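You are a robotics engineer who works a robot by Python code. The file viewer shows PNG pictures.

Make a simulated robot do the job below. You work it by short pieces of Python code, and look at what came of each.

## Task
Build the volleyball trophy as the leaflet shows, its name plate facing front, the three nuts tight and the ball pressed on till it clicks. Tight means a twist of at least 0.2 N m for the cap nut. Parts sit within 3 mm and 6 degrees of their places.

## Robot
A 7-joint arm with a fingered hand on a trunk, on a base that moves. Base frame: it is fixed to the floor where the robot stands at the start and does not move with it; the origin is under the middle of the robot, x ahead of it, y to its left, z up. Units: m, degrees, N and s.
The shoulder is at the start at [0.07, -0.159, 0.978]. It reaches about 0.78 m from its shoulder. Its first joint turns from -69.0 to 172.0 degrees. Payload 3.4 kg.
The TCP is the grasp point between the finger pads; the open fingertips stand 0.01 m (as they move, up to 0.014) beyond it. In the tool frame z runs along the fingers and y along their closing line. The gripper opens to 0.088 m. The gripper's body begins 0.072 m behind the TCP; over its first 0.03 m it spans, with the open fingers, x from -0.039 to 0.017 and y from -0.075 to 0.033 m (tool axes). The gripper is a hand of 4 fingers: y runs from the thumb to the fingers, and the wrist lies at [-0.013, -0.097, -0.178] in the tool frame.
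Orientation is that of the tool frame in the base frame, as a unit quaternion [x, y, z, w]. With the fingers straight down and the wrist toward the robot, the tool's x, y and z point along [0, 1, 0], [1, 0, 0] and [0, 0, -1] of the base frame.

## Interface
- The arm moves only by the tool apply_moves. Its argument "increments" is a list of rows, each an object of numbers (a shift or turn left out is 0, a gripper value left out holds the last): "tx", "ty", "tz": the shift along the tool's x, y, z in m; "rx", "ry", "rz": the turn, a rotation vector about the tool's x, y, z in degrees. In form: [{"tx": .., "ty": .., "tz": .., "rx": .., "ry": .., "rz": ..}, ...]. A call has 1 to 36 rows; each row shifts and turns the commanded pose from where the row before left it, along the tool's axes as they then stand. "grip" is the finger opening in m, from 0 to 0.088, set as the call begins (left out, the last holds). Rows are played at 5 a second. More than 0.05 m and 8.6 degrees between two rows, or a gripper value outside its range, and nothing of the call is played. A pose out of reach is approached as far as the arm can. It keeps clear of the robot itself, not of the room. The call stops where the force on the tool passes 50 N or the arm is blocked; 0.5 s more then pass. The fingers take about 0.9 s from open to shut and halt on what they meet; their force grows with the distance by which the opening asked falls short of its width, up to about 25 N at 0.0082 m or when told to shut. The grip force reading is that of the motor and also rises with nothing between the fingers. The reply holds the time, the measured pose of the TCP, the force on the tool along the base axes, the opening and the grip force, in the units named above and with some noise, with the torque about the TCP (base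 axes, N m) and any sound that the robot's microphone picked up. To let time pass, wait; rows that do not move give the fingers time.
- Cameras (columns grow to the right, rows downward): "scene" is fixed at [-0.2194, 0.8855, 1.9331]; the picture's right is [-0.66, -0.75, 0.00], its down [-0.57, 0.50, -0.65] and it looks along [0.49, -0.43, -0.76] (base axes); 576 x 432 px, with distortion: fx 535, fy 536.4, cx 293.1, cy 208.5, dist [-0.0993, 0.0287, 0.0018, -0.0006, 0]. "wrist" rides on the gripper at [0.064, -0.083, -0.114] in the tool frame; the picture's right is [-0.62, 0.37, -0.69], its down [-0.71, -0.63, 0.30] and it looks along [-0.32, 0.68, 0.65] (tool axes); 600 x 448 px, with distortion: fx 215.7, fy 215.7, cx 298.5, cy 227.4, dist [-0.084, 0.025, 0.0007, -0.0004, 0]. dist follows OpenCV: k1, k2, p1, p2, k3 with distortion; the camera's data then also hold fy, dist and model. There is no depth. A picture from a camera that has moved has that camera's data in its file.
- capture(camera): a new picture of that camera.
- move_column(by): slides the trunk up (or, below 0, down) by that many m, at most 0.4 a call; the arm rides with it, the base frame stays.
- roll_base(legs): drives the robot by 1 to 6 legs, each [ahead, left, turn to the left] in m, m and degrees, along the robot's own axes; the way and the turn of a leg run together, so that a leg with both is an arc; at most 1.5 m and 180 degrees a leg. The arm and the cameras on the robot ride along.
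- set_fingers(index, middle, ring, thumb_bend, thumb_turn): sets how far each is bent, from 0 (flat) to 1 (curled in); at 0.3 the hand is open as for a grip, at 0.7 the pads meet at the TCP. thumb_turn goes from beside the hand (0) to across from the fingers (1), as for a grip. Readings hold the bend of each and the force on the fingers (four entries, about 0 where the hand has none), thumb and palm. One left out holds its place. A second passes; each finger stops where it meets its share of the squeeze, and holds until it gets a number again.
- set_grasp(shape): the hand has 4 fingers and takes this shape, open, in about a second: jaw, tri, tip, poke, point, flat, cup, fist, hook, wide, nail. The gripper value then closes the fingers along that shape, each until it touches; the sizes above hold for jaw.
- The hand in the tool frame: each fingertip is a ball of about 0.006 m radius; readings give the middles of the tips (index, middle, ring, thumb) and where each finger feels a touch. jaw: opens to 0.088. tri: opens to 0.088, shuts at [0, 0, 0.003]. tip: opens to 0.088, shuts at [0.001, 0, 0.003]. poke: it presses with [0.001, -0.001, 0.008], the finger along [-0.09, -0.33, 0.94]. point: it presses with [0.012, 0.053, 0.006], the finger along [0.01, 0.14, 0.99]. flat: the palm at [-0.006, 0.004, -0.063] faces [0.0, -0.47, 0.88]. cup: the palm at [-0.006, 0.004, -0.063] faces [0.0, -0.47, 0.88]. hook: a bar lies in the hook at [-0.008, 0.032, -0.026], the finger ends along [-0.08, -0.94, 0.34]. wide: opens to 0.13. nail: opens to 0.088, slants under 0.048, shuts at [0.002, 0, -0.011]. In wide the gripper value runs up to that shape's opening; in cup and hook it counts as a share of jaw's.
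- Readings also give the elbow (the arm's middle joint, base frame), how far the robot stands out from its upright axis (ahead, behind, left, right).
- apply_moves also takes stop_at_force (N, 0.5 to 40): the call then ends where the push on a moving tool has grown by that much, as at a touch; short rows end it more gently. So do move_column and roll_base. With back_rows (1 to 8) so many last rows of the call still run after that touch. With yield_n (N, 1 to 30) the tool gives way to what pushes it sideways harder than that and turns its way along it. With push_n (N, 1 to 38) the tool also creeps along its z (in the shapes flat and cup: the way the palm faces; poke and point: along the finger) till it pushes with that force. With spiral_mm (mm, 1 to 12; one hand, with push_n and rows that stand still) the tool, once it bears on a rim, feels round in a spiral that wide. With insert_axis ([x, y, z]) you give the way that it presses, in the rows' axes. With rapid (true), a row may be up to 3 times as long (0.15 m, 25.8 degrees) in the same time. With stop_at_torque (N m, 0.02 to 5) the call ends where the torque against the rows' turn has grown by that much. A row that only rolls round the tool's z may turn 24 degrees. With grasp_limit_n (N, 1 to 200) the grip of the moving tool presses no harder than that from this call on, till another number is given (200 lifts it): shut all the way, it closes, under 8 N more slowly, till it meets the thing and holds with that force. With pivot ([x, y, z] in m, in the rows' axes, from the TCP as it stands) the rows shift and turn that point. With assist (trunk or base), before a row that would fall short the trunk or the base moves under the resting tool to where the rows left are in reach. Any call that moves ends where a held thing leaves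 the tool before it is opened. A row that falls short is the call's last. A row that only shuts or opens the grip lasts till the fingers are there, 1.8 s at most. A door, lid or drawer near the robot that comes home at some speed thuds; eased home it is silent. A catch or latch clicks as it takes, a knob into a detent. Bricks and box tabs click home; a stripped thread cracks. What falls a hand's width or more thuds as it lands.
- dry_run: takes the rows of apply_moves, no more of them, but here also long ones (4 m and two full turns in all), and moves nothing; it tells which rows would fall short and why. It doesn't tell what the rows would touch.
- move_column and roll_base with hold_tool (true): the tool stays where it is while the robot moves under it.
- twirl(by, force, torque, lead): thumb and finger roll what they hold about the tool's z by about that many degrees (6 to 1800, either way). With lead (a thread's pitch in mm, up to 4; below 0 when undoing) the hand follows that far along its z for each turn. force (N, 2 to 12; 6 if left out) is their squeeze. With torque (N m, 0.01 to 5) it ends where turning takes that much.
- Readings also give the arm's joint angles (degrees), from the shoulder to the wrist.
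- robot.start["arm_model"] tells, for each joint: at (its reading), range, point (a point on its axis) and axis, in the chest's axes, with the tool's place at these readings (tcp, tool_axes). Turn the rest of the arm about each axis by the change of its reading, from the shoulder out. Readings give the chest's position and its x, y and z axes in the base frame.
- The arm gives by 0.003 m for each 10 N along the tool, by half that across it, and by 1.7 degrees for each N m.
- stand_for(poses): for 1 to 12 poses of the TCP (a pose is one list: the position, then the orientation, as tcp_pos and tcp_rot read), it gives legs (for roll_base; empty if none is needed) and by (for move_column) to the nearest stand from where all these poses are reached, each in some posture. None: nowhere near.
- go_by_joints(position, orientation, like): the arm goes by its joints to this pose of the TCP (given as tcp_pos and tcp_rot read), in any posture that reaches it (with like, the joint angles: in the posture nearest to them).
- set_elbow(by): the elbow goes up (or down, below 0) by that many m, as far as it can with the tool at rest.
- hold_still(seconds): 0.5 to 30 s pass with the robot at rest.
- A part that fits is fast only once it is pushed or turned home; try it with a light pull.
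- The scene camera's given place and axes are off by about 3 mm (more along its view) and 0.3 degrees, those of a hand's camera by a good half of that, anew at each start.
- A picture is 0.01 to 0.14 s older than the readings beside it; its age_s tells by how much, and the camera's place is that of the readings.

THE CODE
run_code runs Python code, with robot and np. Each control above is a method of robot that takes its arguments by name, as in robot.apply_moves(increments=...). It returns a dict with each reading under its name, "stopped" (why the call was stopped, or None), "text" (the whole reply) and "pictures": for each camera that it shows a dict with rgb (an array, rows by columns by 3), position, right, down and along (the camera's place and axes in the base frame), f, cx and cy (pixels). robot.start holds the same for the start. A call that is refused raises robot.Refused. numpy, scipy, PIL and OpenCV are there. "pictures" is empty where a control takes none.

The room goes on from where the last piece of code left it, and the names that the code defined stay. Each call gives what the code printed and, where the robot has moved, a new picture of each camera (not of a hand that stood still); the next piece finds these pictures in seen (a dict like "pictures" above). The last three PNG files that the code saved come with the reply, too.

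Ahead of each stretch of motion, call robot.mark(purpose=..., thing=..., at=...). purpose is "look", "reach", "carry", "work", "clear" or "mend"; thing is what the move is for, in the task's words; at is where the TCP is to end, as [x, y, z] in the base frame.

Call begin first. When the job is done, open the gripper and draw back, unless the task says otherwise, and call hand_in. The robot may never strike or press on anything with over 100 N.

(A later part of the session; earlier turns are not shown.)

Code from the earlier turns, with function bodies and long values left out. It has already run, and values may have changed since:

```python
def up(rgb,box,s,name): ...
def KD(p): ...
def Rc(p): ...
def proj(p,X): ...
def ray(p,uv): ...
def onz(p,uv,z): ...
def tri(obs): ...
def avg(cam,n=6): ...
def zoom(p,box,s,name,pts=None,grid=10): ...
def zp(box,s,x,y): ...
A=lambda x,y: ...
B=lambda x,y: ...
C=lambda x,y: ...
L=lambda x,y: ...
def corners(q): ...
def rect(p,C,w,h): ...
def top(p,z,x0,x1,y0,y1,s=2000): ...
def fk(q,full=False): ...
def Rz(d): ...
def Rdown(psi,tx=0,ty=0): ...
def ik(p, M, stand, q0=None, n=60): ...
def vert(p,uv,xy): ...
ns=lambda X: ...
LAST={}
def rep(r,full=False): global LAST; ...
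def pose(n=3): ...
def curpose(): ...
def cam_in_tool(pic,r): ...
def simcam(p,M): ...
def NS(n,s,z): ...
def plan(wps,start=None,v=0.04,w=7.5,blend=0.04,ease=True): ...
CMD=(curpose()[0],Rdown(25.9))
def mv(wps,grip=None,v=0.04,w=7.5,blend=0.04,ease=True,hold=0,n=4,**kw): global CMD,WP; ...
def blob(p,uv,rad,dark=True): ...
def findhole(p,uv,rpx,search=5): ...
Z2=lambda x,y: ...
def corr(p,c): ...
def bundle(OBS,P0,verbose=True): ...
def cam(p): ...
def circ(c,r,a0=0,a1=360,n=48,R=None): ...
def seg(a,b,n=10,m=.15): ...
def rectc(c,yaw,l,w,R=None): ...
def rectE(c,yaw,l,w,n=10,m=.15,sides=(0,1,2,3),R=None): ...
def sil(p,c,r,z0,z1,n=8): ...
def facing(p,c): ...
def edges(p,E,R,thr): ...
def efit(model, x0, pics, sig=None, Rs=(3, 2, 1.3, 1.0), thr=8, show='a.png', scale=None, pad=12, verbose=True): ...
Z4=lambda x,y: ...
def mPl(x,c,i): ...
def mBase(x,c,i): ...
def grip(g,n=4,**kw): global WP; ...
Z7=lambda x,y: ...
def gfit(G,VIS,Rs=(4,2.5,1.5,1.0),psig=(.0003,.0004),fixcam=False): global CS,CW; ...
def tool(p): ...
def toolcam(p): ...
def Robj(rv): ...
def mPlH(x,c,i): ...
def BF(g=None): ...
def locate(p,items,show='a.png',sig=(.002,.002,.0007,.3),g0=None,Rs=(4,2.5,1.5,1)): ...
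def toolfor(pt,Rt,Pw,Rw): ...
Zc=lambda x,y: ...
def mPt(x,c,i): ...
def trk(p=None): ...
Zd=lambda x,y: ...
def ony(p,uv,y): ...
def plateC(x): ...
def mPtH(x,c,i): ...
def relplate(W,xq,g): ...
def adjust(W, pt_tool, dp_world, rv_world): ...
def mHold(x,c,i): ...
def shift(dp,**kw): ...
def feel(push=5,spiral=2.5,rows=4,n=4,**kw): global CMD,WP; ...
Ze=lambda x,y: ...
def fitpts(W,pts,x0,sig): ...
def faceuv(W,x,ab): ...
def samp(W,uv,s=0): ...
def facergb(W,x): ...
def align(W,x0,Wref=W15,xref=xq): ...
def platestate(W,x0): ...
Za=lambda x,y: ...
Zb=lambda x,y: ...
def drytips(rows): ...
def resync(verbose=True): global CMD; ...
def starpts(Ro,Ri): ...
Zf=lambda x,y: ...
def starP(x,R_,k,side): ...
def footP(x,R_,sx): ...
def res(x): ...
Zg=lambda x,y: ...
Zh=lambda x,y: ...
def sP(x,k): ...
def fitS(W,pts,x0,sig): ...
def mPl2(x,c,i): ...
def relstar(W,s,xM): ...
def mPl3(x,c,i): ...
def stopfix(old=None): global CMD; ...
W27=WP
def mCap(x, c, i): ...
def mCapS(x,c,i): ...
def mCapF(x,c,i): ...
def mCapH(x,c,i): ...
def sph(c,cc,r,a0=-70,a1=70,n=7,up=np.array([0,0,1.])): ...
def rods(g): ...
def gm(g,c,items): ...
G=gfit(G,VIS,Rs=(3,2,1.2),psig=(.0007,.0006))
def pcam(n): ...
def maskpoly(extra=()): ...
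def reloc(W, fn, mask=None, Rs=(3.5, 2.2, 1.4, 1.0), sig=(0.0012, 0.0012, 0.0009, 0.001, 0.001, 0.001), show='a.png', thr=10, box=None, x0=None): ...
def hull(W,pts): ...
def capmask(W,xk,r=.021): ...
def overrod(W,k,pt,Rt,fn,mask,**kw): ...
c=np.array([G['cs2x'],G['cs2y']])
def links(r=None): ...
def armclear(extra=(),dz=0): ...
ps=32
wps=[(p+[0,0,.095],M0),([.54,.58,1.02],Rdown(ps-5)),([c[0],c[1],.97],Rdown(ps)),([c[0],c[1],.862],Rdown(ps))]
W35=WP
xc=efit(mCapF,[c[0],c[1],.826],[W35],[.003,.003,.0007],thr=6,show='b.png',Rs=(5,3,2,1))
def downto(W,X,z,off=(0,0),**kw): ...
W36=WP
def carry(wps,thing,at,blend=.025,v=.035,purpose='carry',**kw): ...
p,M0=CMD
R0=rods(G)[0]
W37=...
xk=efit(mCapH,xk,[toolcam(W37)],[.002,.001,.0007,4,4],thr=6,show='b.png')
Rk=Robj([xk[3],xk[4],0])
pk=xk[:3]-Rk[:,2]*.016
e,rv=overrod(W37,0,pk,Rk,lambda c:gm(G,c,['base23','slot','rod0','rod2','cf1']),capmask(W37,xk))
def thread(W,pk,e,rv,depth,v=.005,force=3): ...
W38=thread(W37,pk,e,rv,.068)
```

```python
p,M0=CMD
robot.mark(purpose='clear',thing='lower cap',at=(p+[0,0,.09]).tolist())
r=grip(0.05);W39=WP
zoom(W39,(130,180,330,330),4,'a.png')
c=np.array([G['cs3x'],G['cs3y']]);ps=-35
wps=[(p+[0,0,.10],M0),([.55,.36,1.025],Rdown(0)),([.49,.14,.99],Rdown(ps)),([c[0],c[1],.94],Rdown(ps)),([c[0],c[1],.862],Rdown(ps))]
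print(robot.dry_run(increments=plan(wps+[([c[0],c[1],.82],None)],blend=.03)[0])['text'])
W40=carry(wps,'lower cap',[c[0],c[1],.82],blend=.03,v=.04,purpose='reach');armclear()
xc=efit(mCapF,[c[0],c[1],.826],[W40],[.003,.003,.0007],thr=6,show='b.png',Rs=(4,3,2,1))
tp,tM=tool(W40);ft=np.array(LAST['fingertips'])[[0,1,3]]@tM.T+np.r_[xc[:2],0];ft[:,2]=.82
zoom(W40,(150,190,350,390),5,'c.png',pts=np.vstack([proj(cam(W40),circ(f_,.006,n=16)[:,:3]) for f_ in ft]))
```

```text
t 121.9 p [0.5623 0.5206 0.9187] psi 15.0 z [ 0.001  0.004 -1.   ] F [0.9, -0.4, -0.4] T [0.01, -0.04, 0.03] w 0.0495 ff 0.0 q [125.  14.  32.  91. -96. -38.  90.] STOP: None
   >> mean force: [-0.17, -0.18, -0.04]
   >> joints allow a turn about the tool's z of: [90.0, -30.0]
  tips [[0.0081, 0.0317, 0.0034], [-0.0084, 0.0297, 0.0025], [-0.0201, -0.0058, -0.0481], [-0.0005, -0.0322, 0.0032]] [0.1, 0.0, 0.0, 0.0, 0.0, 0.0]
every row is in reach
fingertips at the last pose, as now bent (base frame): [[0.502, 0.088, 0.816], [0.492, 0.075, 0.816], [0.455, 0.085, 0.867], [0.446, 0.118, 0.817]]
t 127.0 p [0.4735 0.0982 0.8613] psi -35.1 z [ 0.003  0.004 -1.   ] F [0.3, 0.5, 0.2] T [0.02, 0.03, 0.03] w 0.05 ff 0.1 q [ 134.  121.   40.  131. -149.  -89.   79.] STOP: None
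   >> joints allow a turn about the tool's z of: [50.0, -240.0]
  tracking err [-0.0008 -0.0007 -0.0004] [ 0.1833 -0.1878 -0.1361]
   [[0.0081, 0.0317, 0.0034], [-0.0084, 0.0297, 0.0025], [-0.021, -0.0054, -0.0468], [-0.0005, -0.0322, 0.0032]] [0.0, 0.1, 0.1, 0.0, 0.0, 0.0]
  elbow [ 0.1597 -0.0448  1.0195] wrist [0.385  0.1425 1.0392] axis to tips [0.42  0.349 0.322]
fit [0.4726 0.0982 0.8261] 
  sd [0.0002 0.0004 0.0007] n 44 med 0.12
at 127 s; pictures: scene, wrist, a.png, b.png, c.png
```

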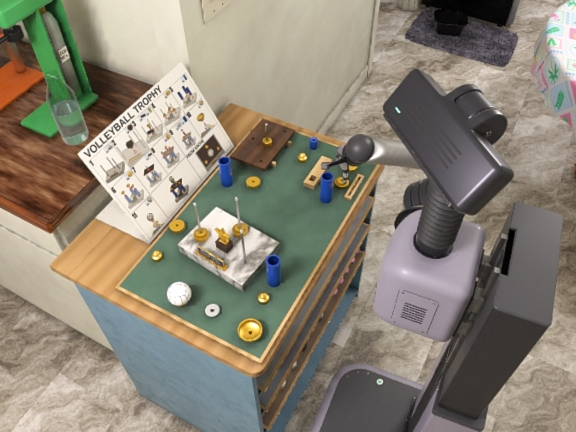

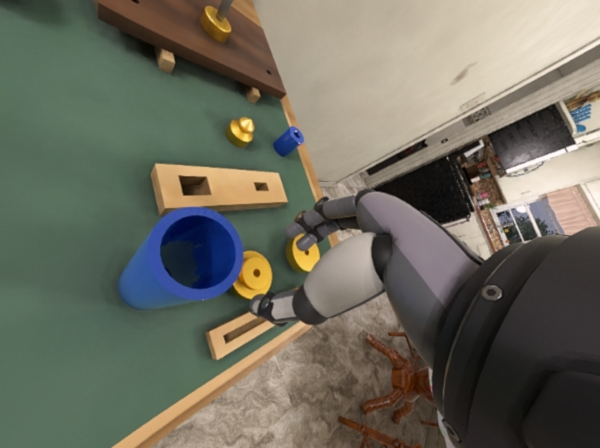

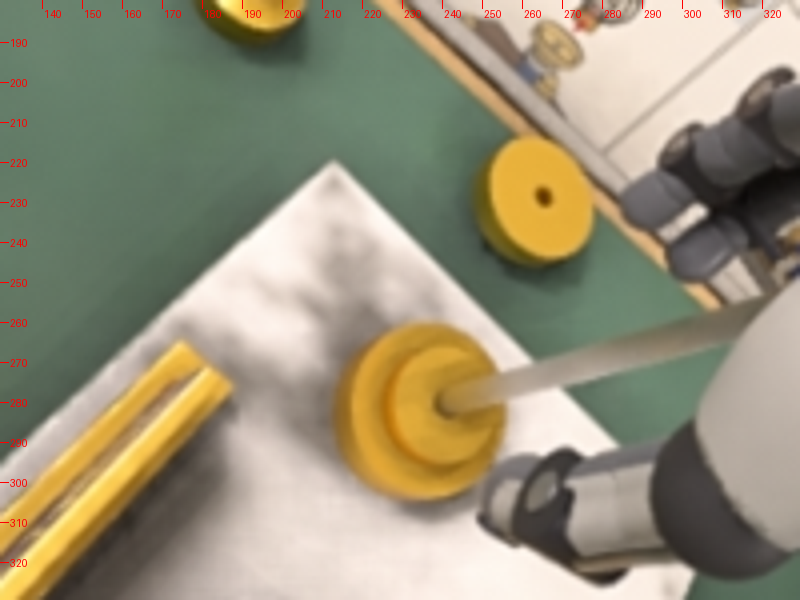

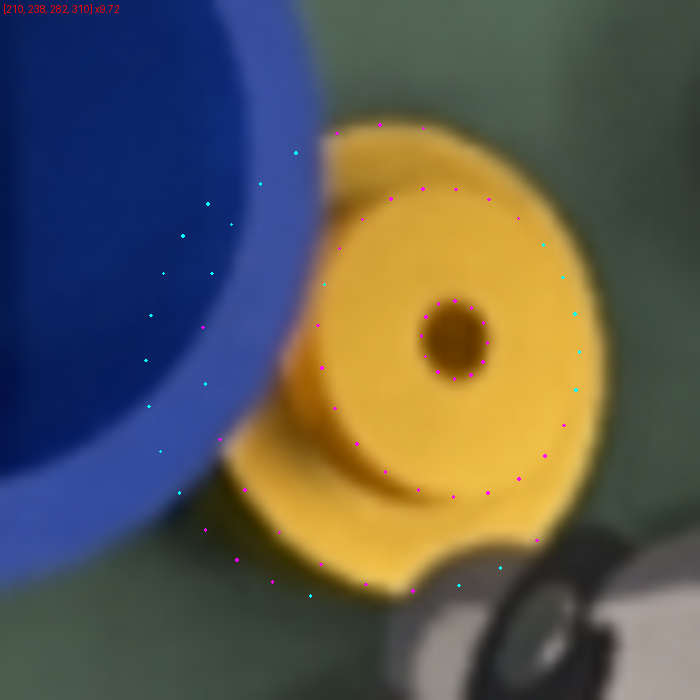

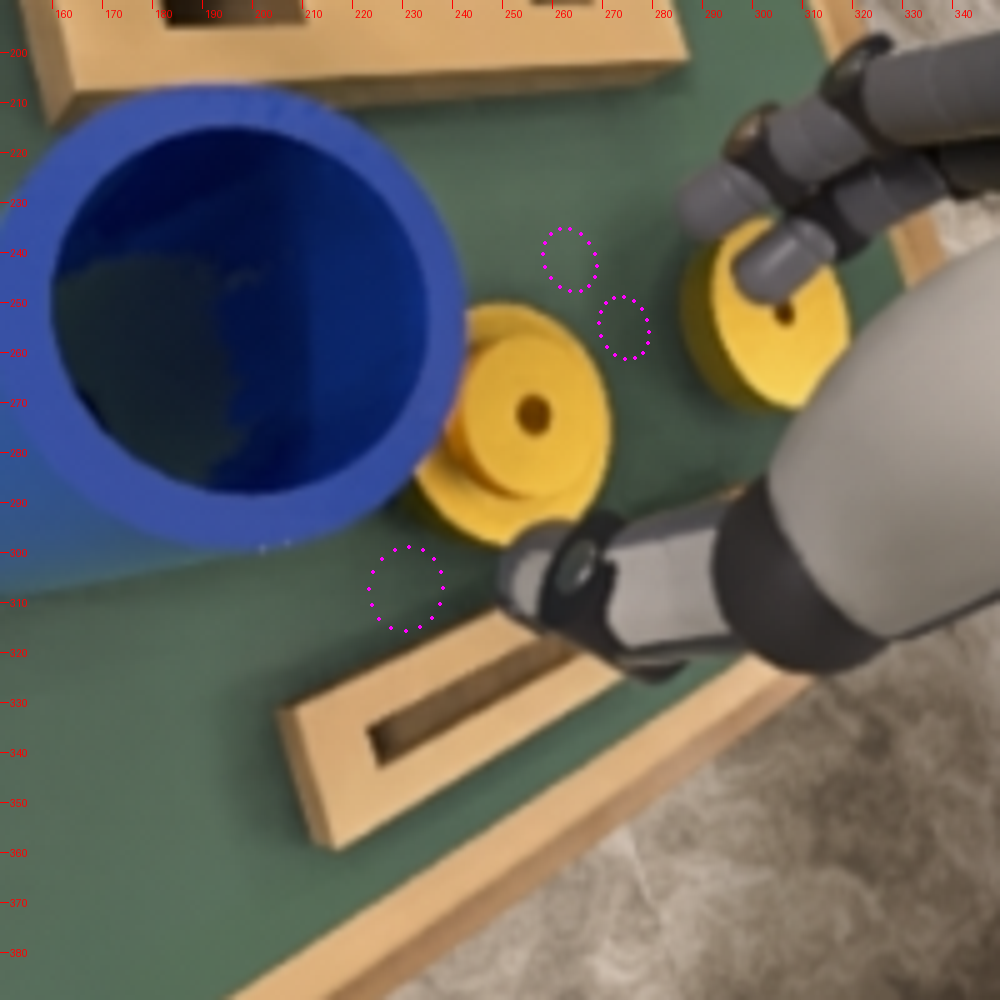

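```python
downto(W40,xc,.8208,off=(0,-.0003));trk();print(LAST['finger forces'])
grip(0.0,grasp_limit_n=12);W41=WP
print(LAST['fingertips'])
assert min(LAST['finger forces'][:2])>2 
p,M0=CMD;R1=rods(G)[1]
W42=carry([(p+[0,0,.125],M0),([.50,.22,1.0],Rdown(-25)),([.46,.41,1.025],Rdown(-10)),([R1[0],R1[1],1.015],Rdown(-10)),([R1[0],R1[1],.997],Rdown(-10))],'lower cap',[R1[0],R1[1],.917],blend=.02)
xk=efit(mCapH,[0,0,-.0057,0,0],[toolcam(W42)],[.002,.001,.0007,4,4],thr=6,show='b.png')
Rk=Robj([xk[3],xk[4],0]);pk=xk[:3]-Rk[:,2]*.016
e,rv=overrod(W42,1,pk,Rk,lambda c:gm(G,c,['base23','rod0','rod1','rod2','tip0','cf1']),capmask(W42,xk))
```

```text
xy step [ 0.0005 -0.0002]
t 128.4 p [0.4734 0.0983 0.822 ] psi -35.1 z [ 0.003  0.004 -1.   ] F [-0.3, 0.8, -0.7] T [0.01, -0.01, -0.03] w 0.05 ff 0.1 q [ 133.  120.   32.  128. -154.  -82.   83.] STOP: None
   >> joints allow a turn about the tool's z of: [40.0, -240.0]
  tracking err [-0.0012 -0.0008 -0.0003] [ 0.2385 -0.1057 -0.0906]
[0.1, 0.0, 0.1, 0.0, 0.1, 0.0]
t 130.3 p [0.4733 0.0982 0.822 ] psi -35.1 z [ 0.003  0.004 -1.   ] F [-0.4, 0.6, 0.3] T [0.0, -0.02, 0.01] w 0.0298 ff 12.0 q [ 133.  120.   32.  128. -154.  -82.   83.] STOP: None
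   >> mean force: [-0.14, 0.01, 0.0]
   >> touch: [[0.0073, 0.0169, 0.0032], [-0.0044, 0.017, 0.003], -, [-0.0004, -0.0197, 0.0029]]
   >> joints allow a turn about the tool's z of: [40.0, -240.0]
  tips [[0.0068, 0.02, 0.0031], [-0.0078, 0.0205, 0.0034], [-0.0216, -0.0061, -0.0523], [-0.0002, -0.024, 0.0026]] [6.0, 5.7, 0.0, 0.1, 11.9, 0.1]
[[0.0068, 0.02, 0.0031], [-0.0078, 0.0205, 0.0034], [-0.0216, -0.0061, -0.0523], [-0.0002, -0.024, 0.0026]]
t 135.1 p [0.4234 0.4829 0.9967] psi -10.0 z [ 0.     0.006 -1.   ] F [-0.5, 0.0, -1.0] T [-0.01, -0.01, 0.02] w 0.0297 ff 12.2 q [128.  27.  60. 118. -97. -84. 121.] STOP: None
   >> touch: [[0.0068, 0.0177, 0.0028], [-0.0048, 0.0173, 0.0035], -, [-0.0006, -0.0202, 0.0028]]
   >> joints allow a turn about the tool's z of: [120.0, -260.0]
  tracking err [ 0.0008  0.0007 -0.    ] [ 0.2812  0.0213 -0.0446]
   [[0.0068, 0.02, 0.0031], [-0.008, 0.0197, 0.0027], [-0.021, -0.0042, -0.0555], [-0.0002, -0.024, 0.0026]] [5.8, 5.4, 0.0, 0.0, 11.2, 0.0]
fit [ 0.0011 -0.0009 -0.0057  0.0149 -0.5086] 
  sd [0.0003 0.0004 0.0005 1.2663 1.4386] n 55 med 0.17
  reloc [-0.0005 -0.0015 -0.0002 -0.0005  0.0003 -0.0005] sd [0.0003 0.0003 0.0004] n 77 / 113 med 0.14
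  rel rod tip [-0.0004  0.0004  0.0103] tilt [-0.2464  0.1408  0.    ]
at 135 s; pictures: scene, wrist, b.png, a.png
```

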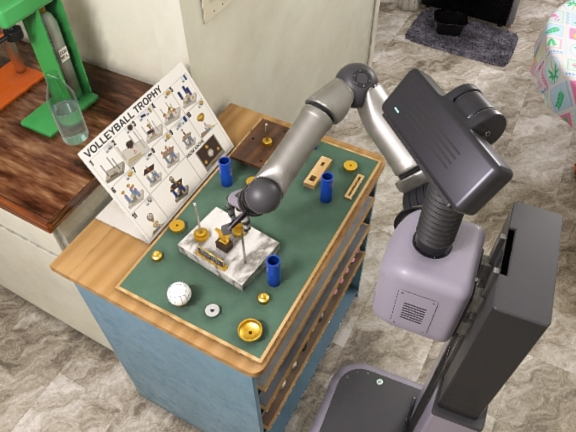

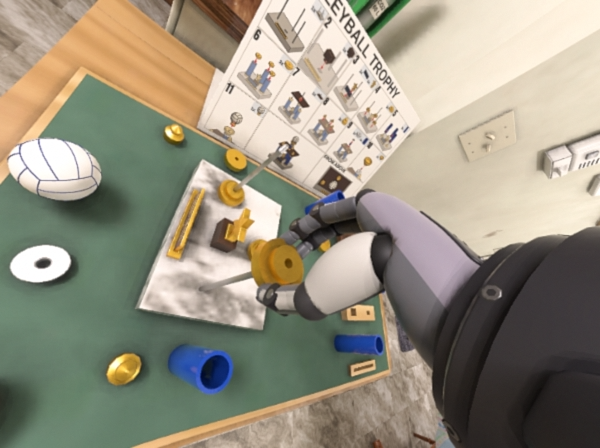

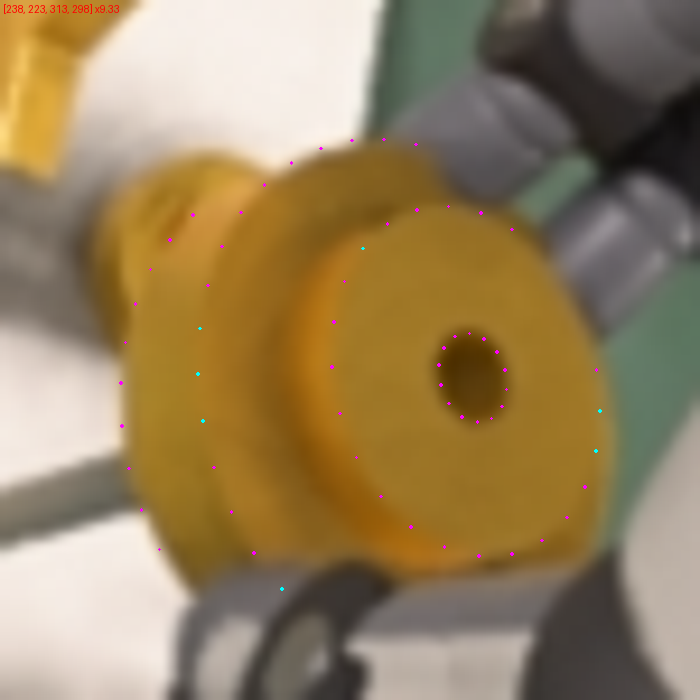

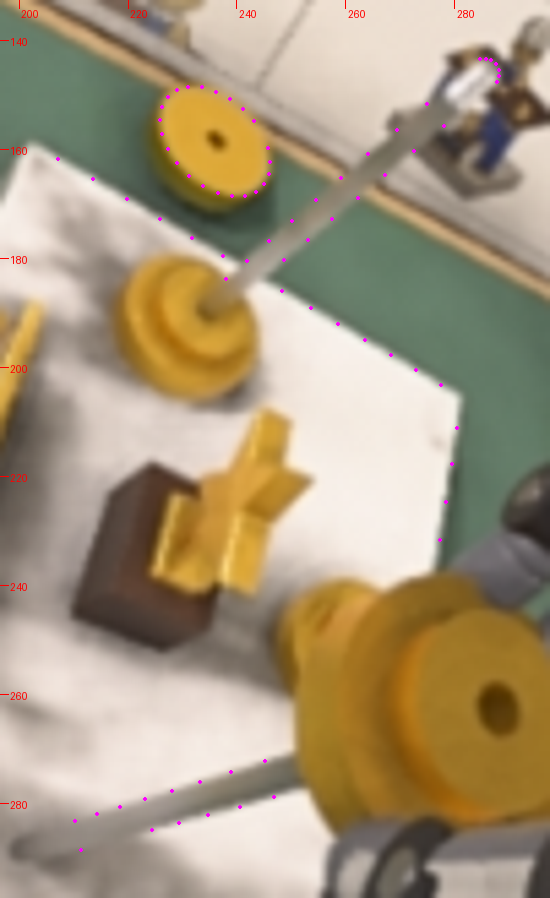

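```python
W43=thread(W42,pk,e,rv,.067)
zoom(W43,(200,180,380,330),4,'a.png')
if not LAST['stopped']:
    p,M0=CMD
    robot.mark(purpose='clear',thing='lower cap',at=(p+[0,0,.09]).tolist())
    r=grip(0.048);W44=WP
    zoom(W44,(130,160,330,400),4,'b.png')
```

```text
t 137.0 p [0.422  0.4827 0.9743] psi -10.1 z [ 0.     0.003 -1.   ] F [0.1, 0.3, 1.0] T [0.01, -0.02, 0.0] w 0.0295 ff 11.8 q [ 126.   26.   59.  119. -100.  -83.  124.] STOP: stopped in row 7: the force on the tool changed by as much as was asked; the commanded pose now lies on the row's line, as far along as the tool got
   >> touch: [[0.0072, 0.0166, 0.0036], [-0.0048, 0.0173, 0.0023], -, [0.0013, -0.0194, 0.0036]]
   >> joints allow a turn about the tool's z of: [120.0, -260.0]
   >> stopped in row 7: the force on the tool changed by as much as was asked; the commanded pose now lies on the row's line, as far along as the tool got
  resync [ 0.      0.0008 -0.0004] [ 0.1552  0.0873 -0.161 ] res 0.0011
   [6.5, 5.4, 0.1, 0.0, 11.2, 0.0] went in 0.012
at 137 s; pictures: scene, wrist, a.png
```

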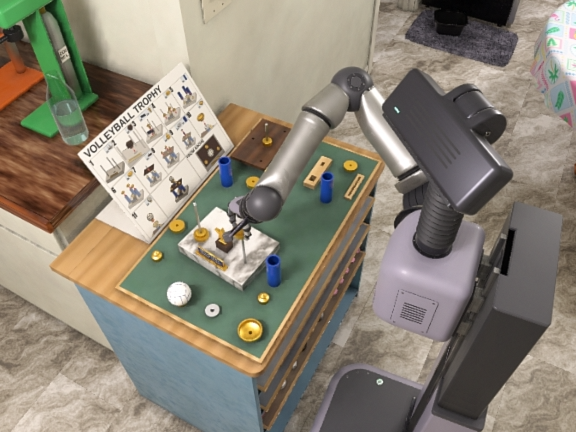

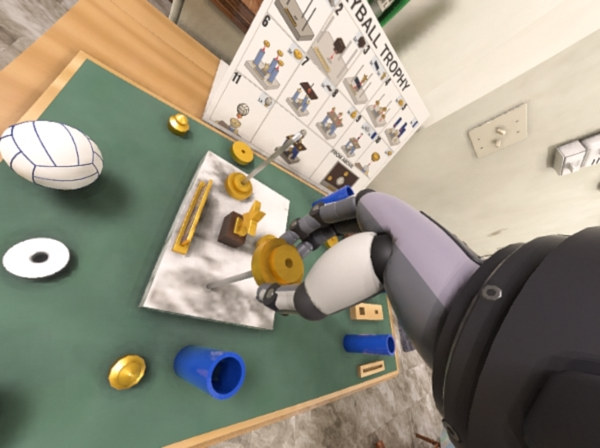

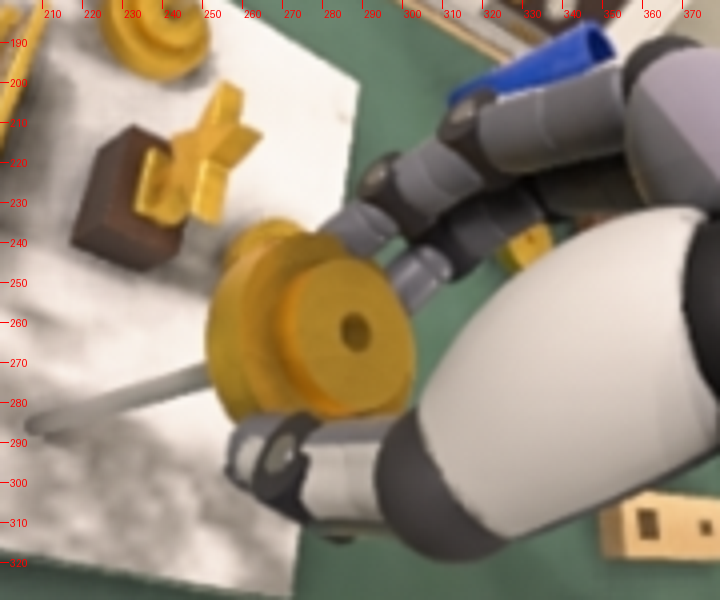

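```python
xk=efit(mCapH,xk,[toolcam(W43)],[.002,.001,.0007,4,4],thr=6,show='b.png')
Rk=Robj([xk[3],xk[4],0]);pk=xk[:3]-Rk[:,2]*.016
e,rv=overrod(W43,1,pk,Rk,lambda c:gm(G,c,['base123','rod0','rod1','tip0','cf1','c1']),capmask(W43,xk))
```

```text
fit [ 0.0011 -0.0006 -0.0058 -0.4743 -0.6495] 
  sd [0.0003 0.0004 0.0005 1.3239 1.3084] n 57 med 0.14
  reloc [-0.0009  0.0009 -0.0009  0.0001  0.     -0.0003] sd [0.0002 0.0002 0.0002] n 119 / 145 med 0.10
  rel rod tip [-0.0004 -0.0003 -0.0126] tilt [-0.4477 -0.3399  0.    ]
at 137 s; pictures: b.png, a.png
```

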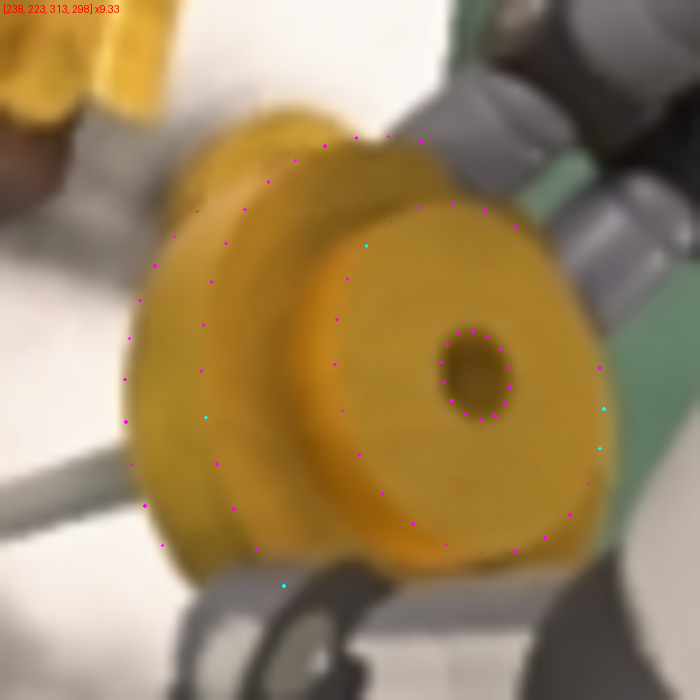

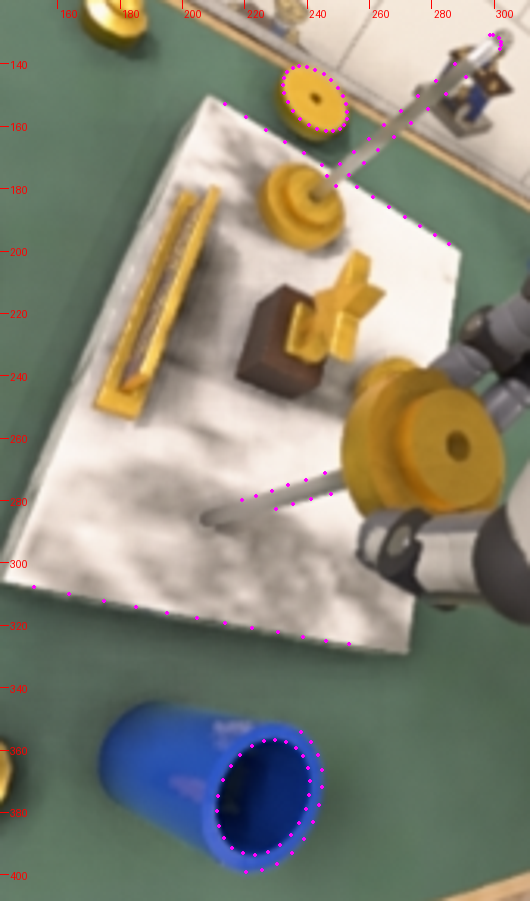

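```python
robot.mark(purpose='carry',thing='lower cap',at=[float(R1[0]),float(R1[1]),.919])
p,M0=CMD
mv([(p+[.0003,.0003,-.054],M0)],v=.005,blend=.001,ease=False,stop_at_force=5);stopfix(M0);W43=WP
if not LAST['stopped']:
    p,M0=CMD
    robot.mark(purpose='clear',thing='lower cap',at=(p+[0,0,.09]).tolist())
    r=grip(0.048);W44=WP
    zoom(W44,(130,160,330,400),4,'b.png')
```

```text
t 138.1 p [0.4219 0.4826 0.9739] psi -10.1 z [ 0.     0.006 -1.   ] F [0.5, -0.5, 0.4] T [0.02, 0.0, 0.03] w 0.0295 ff 12.4 q [ 126.   26.   58.  119. -100.  -83.  124.] STOP: stopped in row 3: the force on the tool changed by as much as was asked; the commanded pose now lies on the row's line, as far along as the tool got
   >> touch: [[0.0068, 0.0172, 0.0031], [-0.0054, 0.0165, 0.0032], -, [0.001, -0.0196, 0.0026]]
   >> joints allow a turn about the tool's z of: [120.0, -270.0]
   >> stopped in row 3: the force on the tool changed by as much as was asked; the commanded pose now lies on the row's line, as far along as the tool got
  resync [ 0.0001  0.0009 -0.001 ] [ 0.1229  0.0834 -0.1653] res 0.0011
at 138 s; pictures: scene, wrist
```

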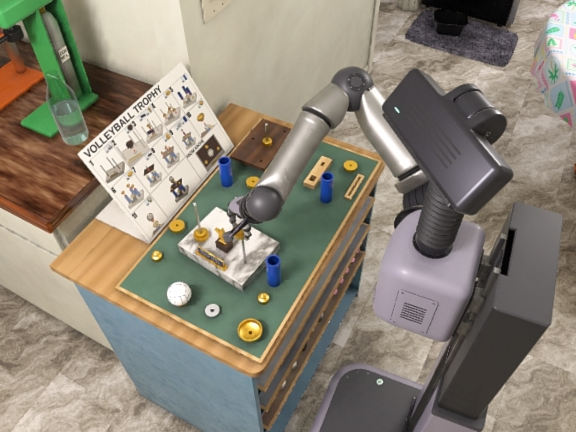

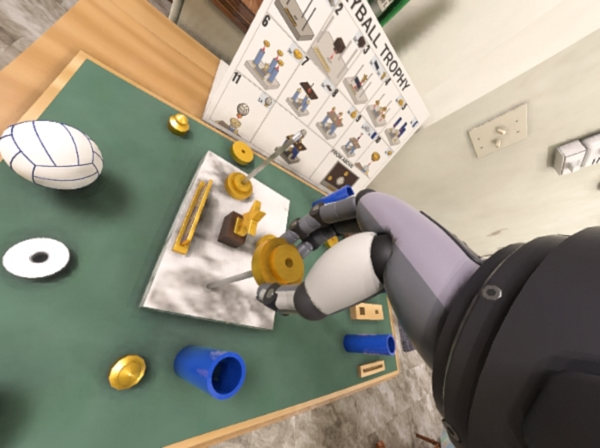

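```python
robot.mark(purpose='mend',thing='lower cap',at=[float(R1[0]),float(R1[1]),.919])
r=feel(4,0,rows=7);resync();W45=WP;print(r['finger forces'])
zoom(W45,(235,225,315,305),10,'a.png')
xk=efit(mCapH,xk,[toolcam(W45)],[.002,.001,.0007,4,4],thr=6,show='b.png')
Rk=Robj([xk[3],xk[4],0]);pk=xk[:3]-Rk[:,2]*.016
e,rv=overrod(W45,1,pk,Rk,lambda c:gm(G,c,['base123','rod0','rod1','tip0','cf1','c1']),capmask(W45,xk),show=None)
```

```text
t 139.6 p [0.4221 0.4835 0.9733] psi -10.1 z [ 0.002  0.004 -1.   ] F [0.4, -0.5, 2.9] T [-0.01, 0.0, -0.01] w 0.0295 ff 11.7 q [ 126.   26.   58.  119. -100.  -83.  124.] STOP: None
   >> mean force: [0.38, -0.43, 3.34]
   >> touch: [[0.0077, 0.0172, 0.0025], [-0.0058, 0.0173, 0.0033], -, [0.0008, -0.0195, 0.0026]]
   >> joints allow a turn about the tool's z of: [120.0, -270.0]
  resync [ 0.0011  0.0011 -0.0015] [ 0.1893  0.0246 -0.1063] res 0.0011
[6.8, 5.7, 0.0, 0.0, 11.6, 0.0]
fit [ 0.0011 -0.0004 -0.0062 -1.1669 -0.6306] 
  sd [0.0003 0.0005 0.0007 1.3039 1.2968] n 57 med 0.13
  reloc [ 0.0003 -0.     -0.0009  0.0004 -0.0007 -0.0008] sd [0.0002 0.0002 0.0002] n 118 / 145 med 0.11
  rel rod tip [-0.0001 -0.0002 -0.0126] tilt [-0.558  -1.0754  0.    ]
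at 140 s; pictures: scene, wrist, a.png, b.png
```

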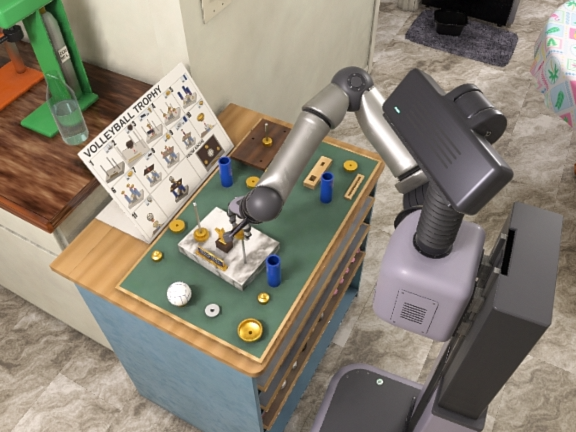

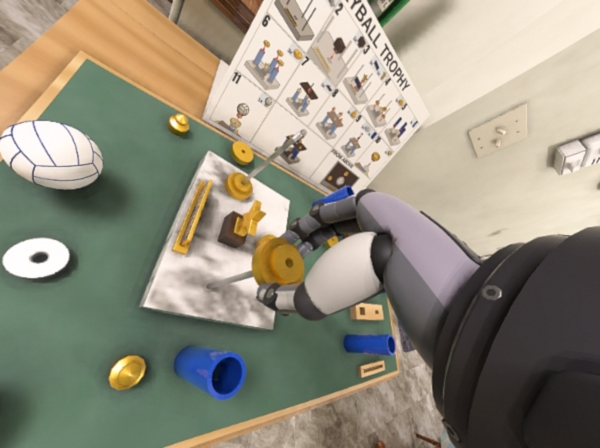

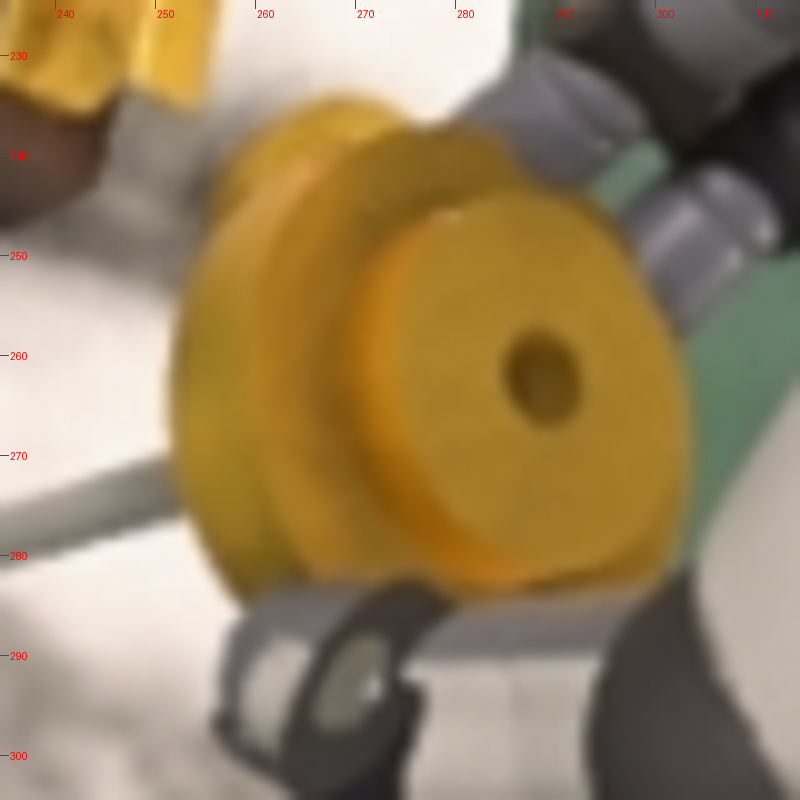

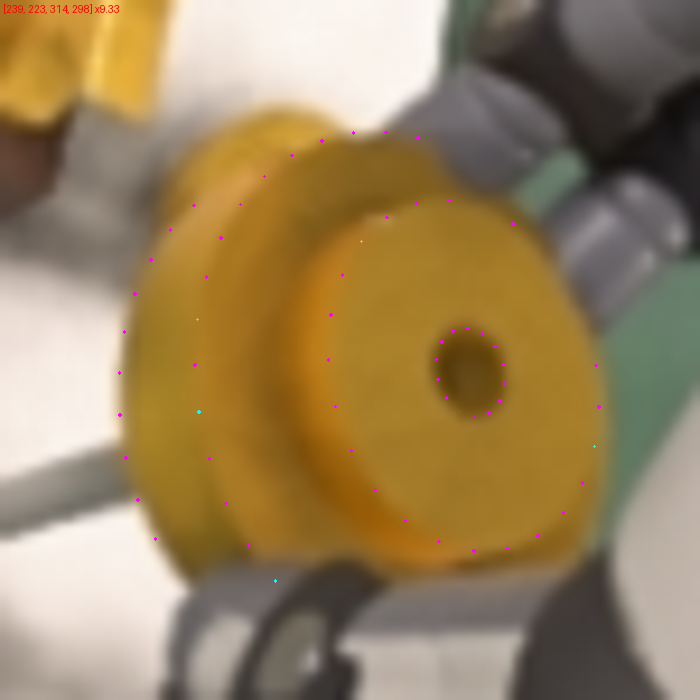

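```python
def pushpath(offs,push,**kw):
    global CMD,WP
    M0=CMD[1];ax=M0.T@[0,0,-1.];rows=[];prev=np.zeros(3)
    for o_ in offs:
        o_=np.r_[o_,0];t=M0.T@(o_-prev);prev=o_;rows.append(dict(zip(['tx','ty','tz'],map(float,t))))
    r=rep(robot.apply_moves(increments=rows,push_n=push,insert_axis=[float(a) for a in ax],**kw));WP=avg('wrist',4);resync();return r
r=pushpath([(.0004,-.0004),(.0008,-.0008),(.0009,-.001),(.0009,-.001),(.0009,-.001),(.0009,-.001)],4);W46=WP
zoom(W46,(235,225,315,305),8,'a.png')
```

```text
t 141.2 p [0.4235 0.4825 0.9656] psi -10.1 z [ 0.     0.003 -1.   ] F [0.2, -0.1, -0.6] T [-0.01, 0.01, -0.01] w 0.0298 ff 12.1 q [ 125.   26.   57.  119. -101.  -82.  125.] STOP: None
   >> mean force: [-0.3, 0.16, -0.29]
   >> touch: [[0.0072, 0.0169, 0.0025], [-0.0053, 0.0169, 0.0029], -, [0.0009, -0.0198, 0.0028]]
   >> joints allow a turn about the tool's z of: [120.0, -270.0]
  resync [ 0.001  -0.0009 -0.0057] [ 0.1666  0.0723 -0.1739] res 0.0011
at 141 s; pictures: scene, wrist, a.png
```

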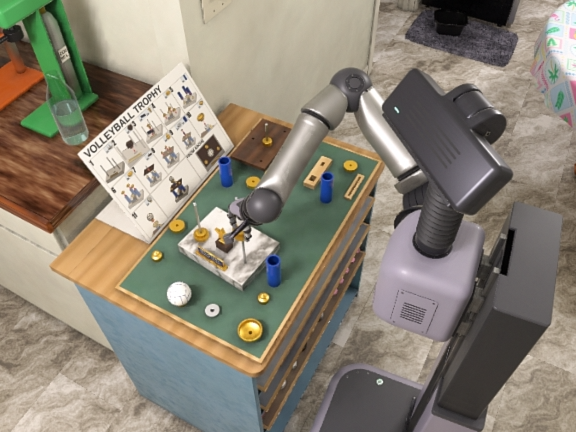

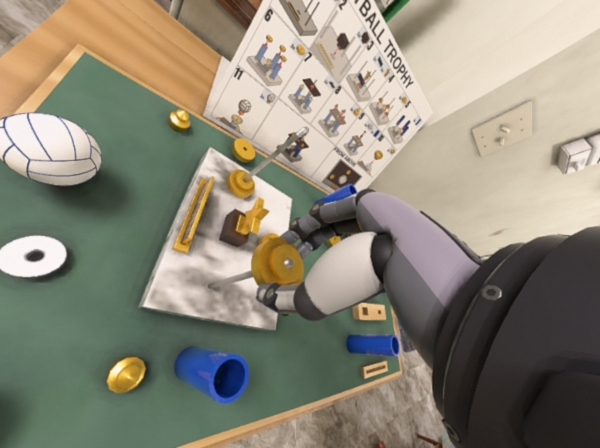

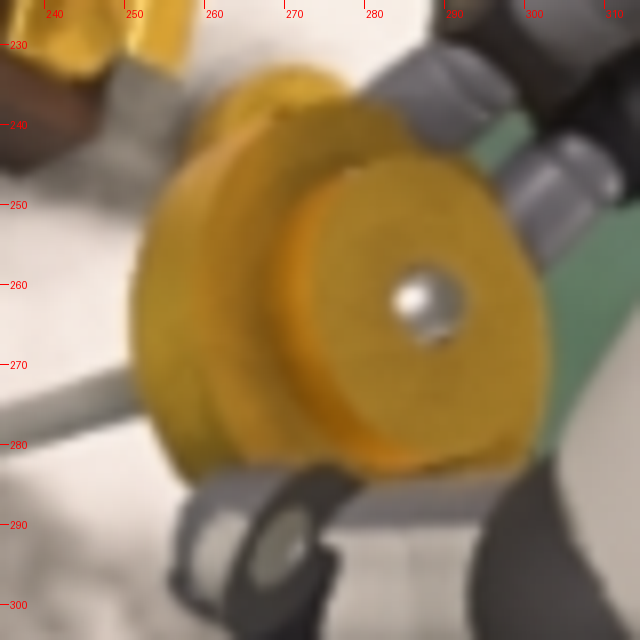

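```python
robot.mark(purpose='carry',thing='lower cap',at=[float(R1[0]),float(R1[1]),.919])
p,M0=CMD
mv([([p[0],p[1],.9195],M0)],v=.005,blend=.001,ease=False,stop_at_force=5);stopfix(M0);W43=WP
def mCol(x,c,i):
    cc=x[:3];f=facing(c,cc)
    return np.vstack([circ(cc,x[4],n=28),circ(cc,x[3],f+95,f+265,n=16),sil(c,cc,x[3],cc[2]-.08,cc[2]-.008,8)])
if not LAST['stopped']:
    p,M0=CMD
    robot.mark(purpose='clear',thing='lower cap',at=(p+[0,0,.08]).tolist())
    r=grip(0.048);W44=WP
    zoom(W44,(130,160,330,400),3,'b.png')
    c=np.array([G['c1x'],G['c1y']]);ps=-10
    wps=[(p+[0,0,.085],M0),([c[0],c[1],1.0],Rdown(ps)),([c[0],c[1],.925],Rdown(ps))]
    print(robot.dry_run(increments=plan(wps+[([c[0],c[1],.893],None),([c[0],c[1],1.08],None),([R1[0],R1[1],1.08],None)],blend=.02)[0])['text'])
```

```text
t 143.8 p [0.4226 0.4832 0.9201] psi -10.1 z [ 0.     0.006 -1.   ] F [-0.3, 0.2, -0.1] T [-0.01, 0.01, 0.0] w 0.03 ff 11.9 q [ 121.   23.   53.  119. -107.  -79.  130.] STOP: None
   >> touch: [[0.0072, 0.0169, 0.0024], [-0.0052, 0.0171, 0.0023], -, [0.0002, -0.0197, 0.0015]]
   >> joints allow a turn about the tool's z of: [70.0, -80.0]
t 145.1 p [0.4225 0.4831 0.9202] psi -10.1 z [ 0.     0.006 -1.   ] F [-0.5, 0.1, 0.7] T [-0.03, 0.01, 0.03] w 0.0473 ff 0.1 q [ 121.   24.   53.  119. -107.  -79.  130.] STOP: None
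   >> mean force: [0.11, -0.15, -0.09]
   >> joints allow a turn about the tool's z of: [70.0, -80.0]
  tips [[0.0065, 0.0293, 0.0036], [-0.0089, 0.03, 0.0025], [-0.0206, -0.0062, -0.0472], [-0.0002, -0.0314, 0.003]] [0.0, 0.0, 0.0, 0.0, 0.0, 0.1]
every row is in reach
fingertips at the last pose, as now bent (base frame): [[0.451, 0.485, 1.077], [0.449, 0.471, 1.077], [0.412, 0.464, 1.127], [0.391, 0.489, 1.077]]
at 145 s; pictures: scene, wrist, b.png
```

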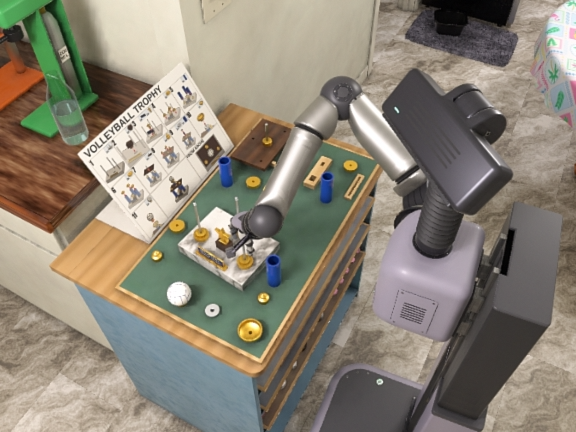

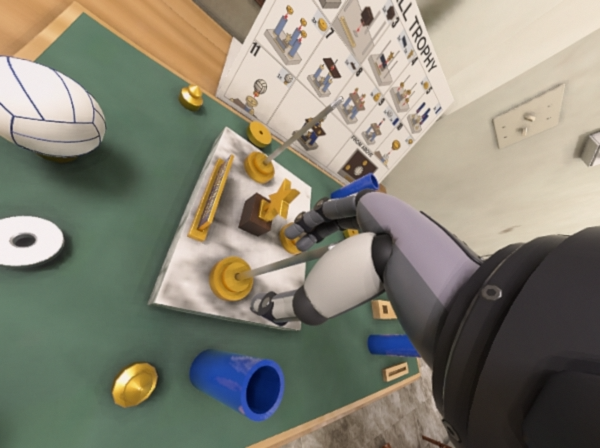

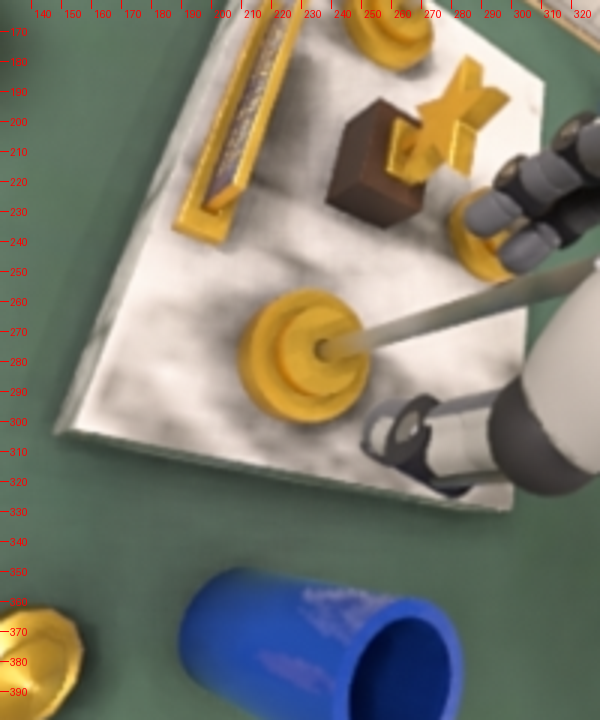

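```python
xc=efit(mCol,[c[0],c[1],.900,.017,.0132],[W44,W43,W27],[.002,.002,.001,.0005,.0005],thr=8,show='b.png')
wps=[(p+[0,0,.085],M0),([c[0],c[1],.995],Rdown(ps)),([c[0],c[1],.893],Rdown(ps))]
W47=carry(wps,'column',[c[0],c[1],.893],blend=.02,v=.03,purpose='reach')
def mColH(x,c,i,L_=.090):
    R_=Robj([x[3],x[4],0]);cc=x[:3];z=R_[:,2];d=R_.T@(c['position']-cc);f=np.degrees(np.arctan2(d[1],d[0]));b=np.degrees(np.arccos(.017/np.hypot(d[0],d[1])))
    u=lambda a:R_@[.017*np.cos(np.radians(a)),.017*np.sin(np.radians(a)),0]
    return np.vstack([circ(cc,.0132,f-150,f+10,n=16,R=R_),seg(cc+u(f-b)-z*.012,cc+u(f-b)-z*.085,14,0),seg(cc+u(f+b)-z*.045,cc+u(f+b)-z*.085,8,0),circ(cc-z*L_,.017,f-65,f+65,n=14,R=R_)])
xk=efit(mColH,[0,0,-.007,0,0],[toolcam(W47)],[.002,.002,.001,1,1],thr=6,show='a.png')
```

```text
fit [0.349  0.4522 0.8998 0.0169 0.0133] 
  sd [0.0001 0.0002 0.0002 0.0001 0.0001] n 171 med 0.15
t 147.8 p [0.3485 0.452  0.8948] psi -10.1 z [ 0.     0.003 -1.   ] F [0.4, 0.0, -0.5] T [0.03, -0.01, 0.01] w 0.0476 ff 0.0 q [ 120.   20.   52.  133. -109.  -82.  148.] STOP: None
   >> joints allow a turn about the tool's z of: [40.0, -210.0]
  tracking err [-0.0011 -0.0001  0.0018] [ 0.2151  0.0981 -0.0555]
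   [[0.0065, 0.0293, 0.0036], [-0.0089, 0.03, 0.0025], [-0.0206, -0.0062, -0.0472], [-0.0002, -0.0314, 0.003]] [0.1, 0.0, 0.0, 0.0, 0.0, 0.0]
fit [ 0.0007  0.0009 -0.0067 -0.3243 -0.3132] 
  sd [0.0005 0.0009 0.0011 0.3873 0.1925] n 52 med 0.08
at 148 s; pictures: scene, wrist, b.png, a.png
```

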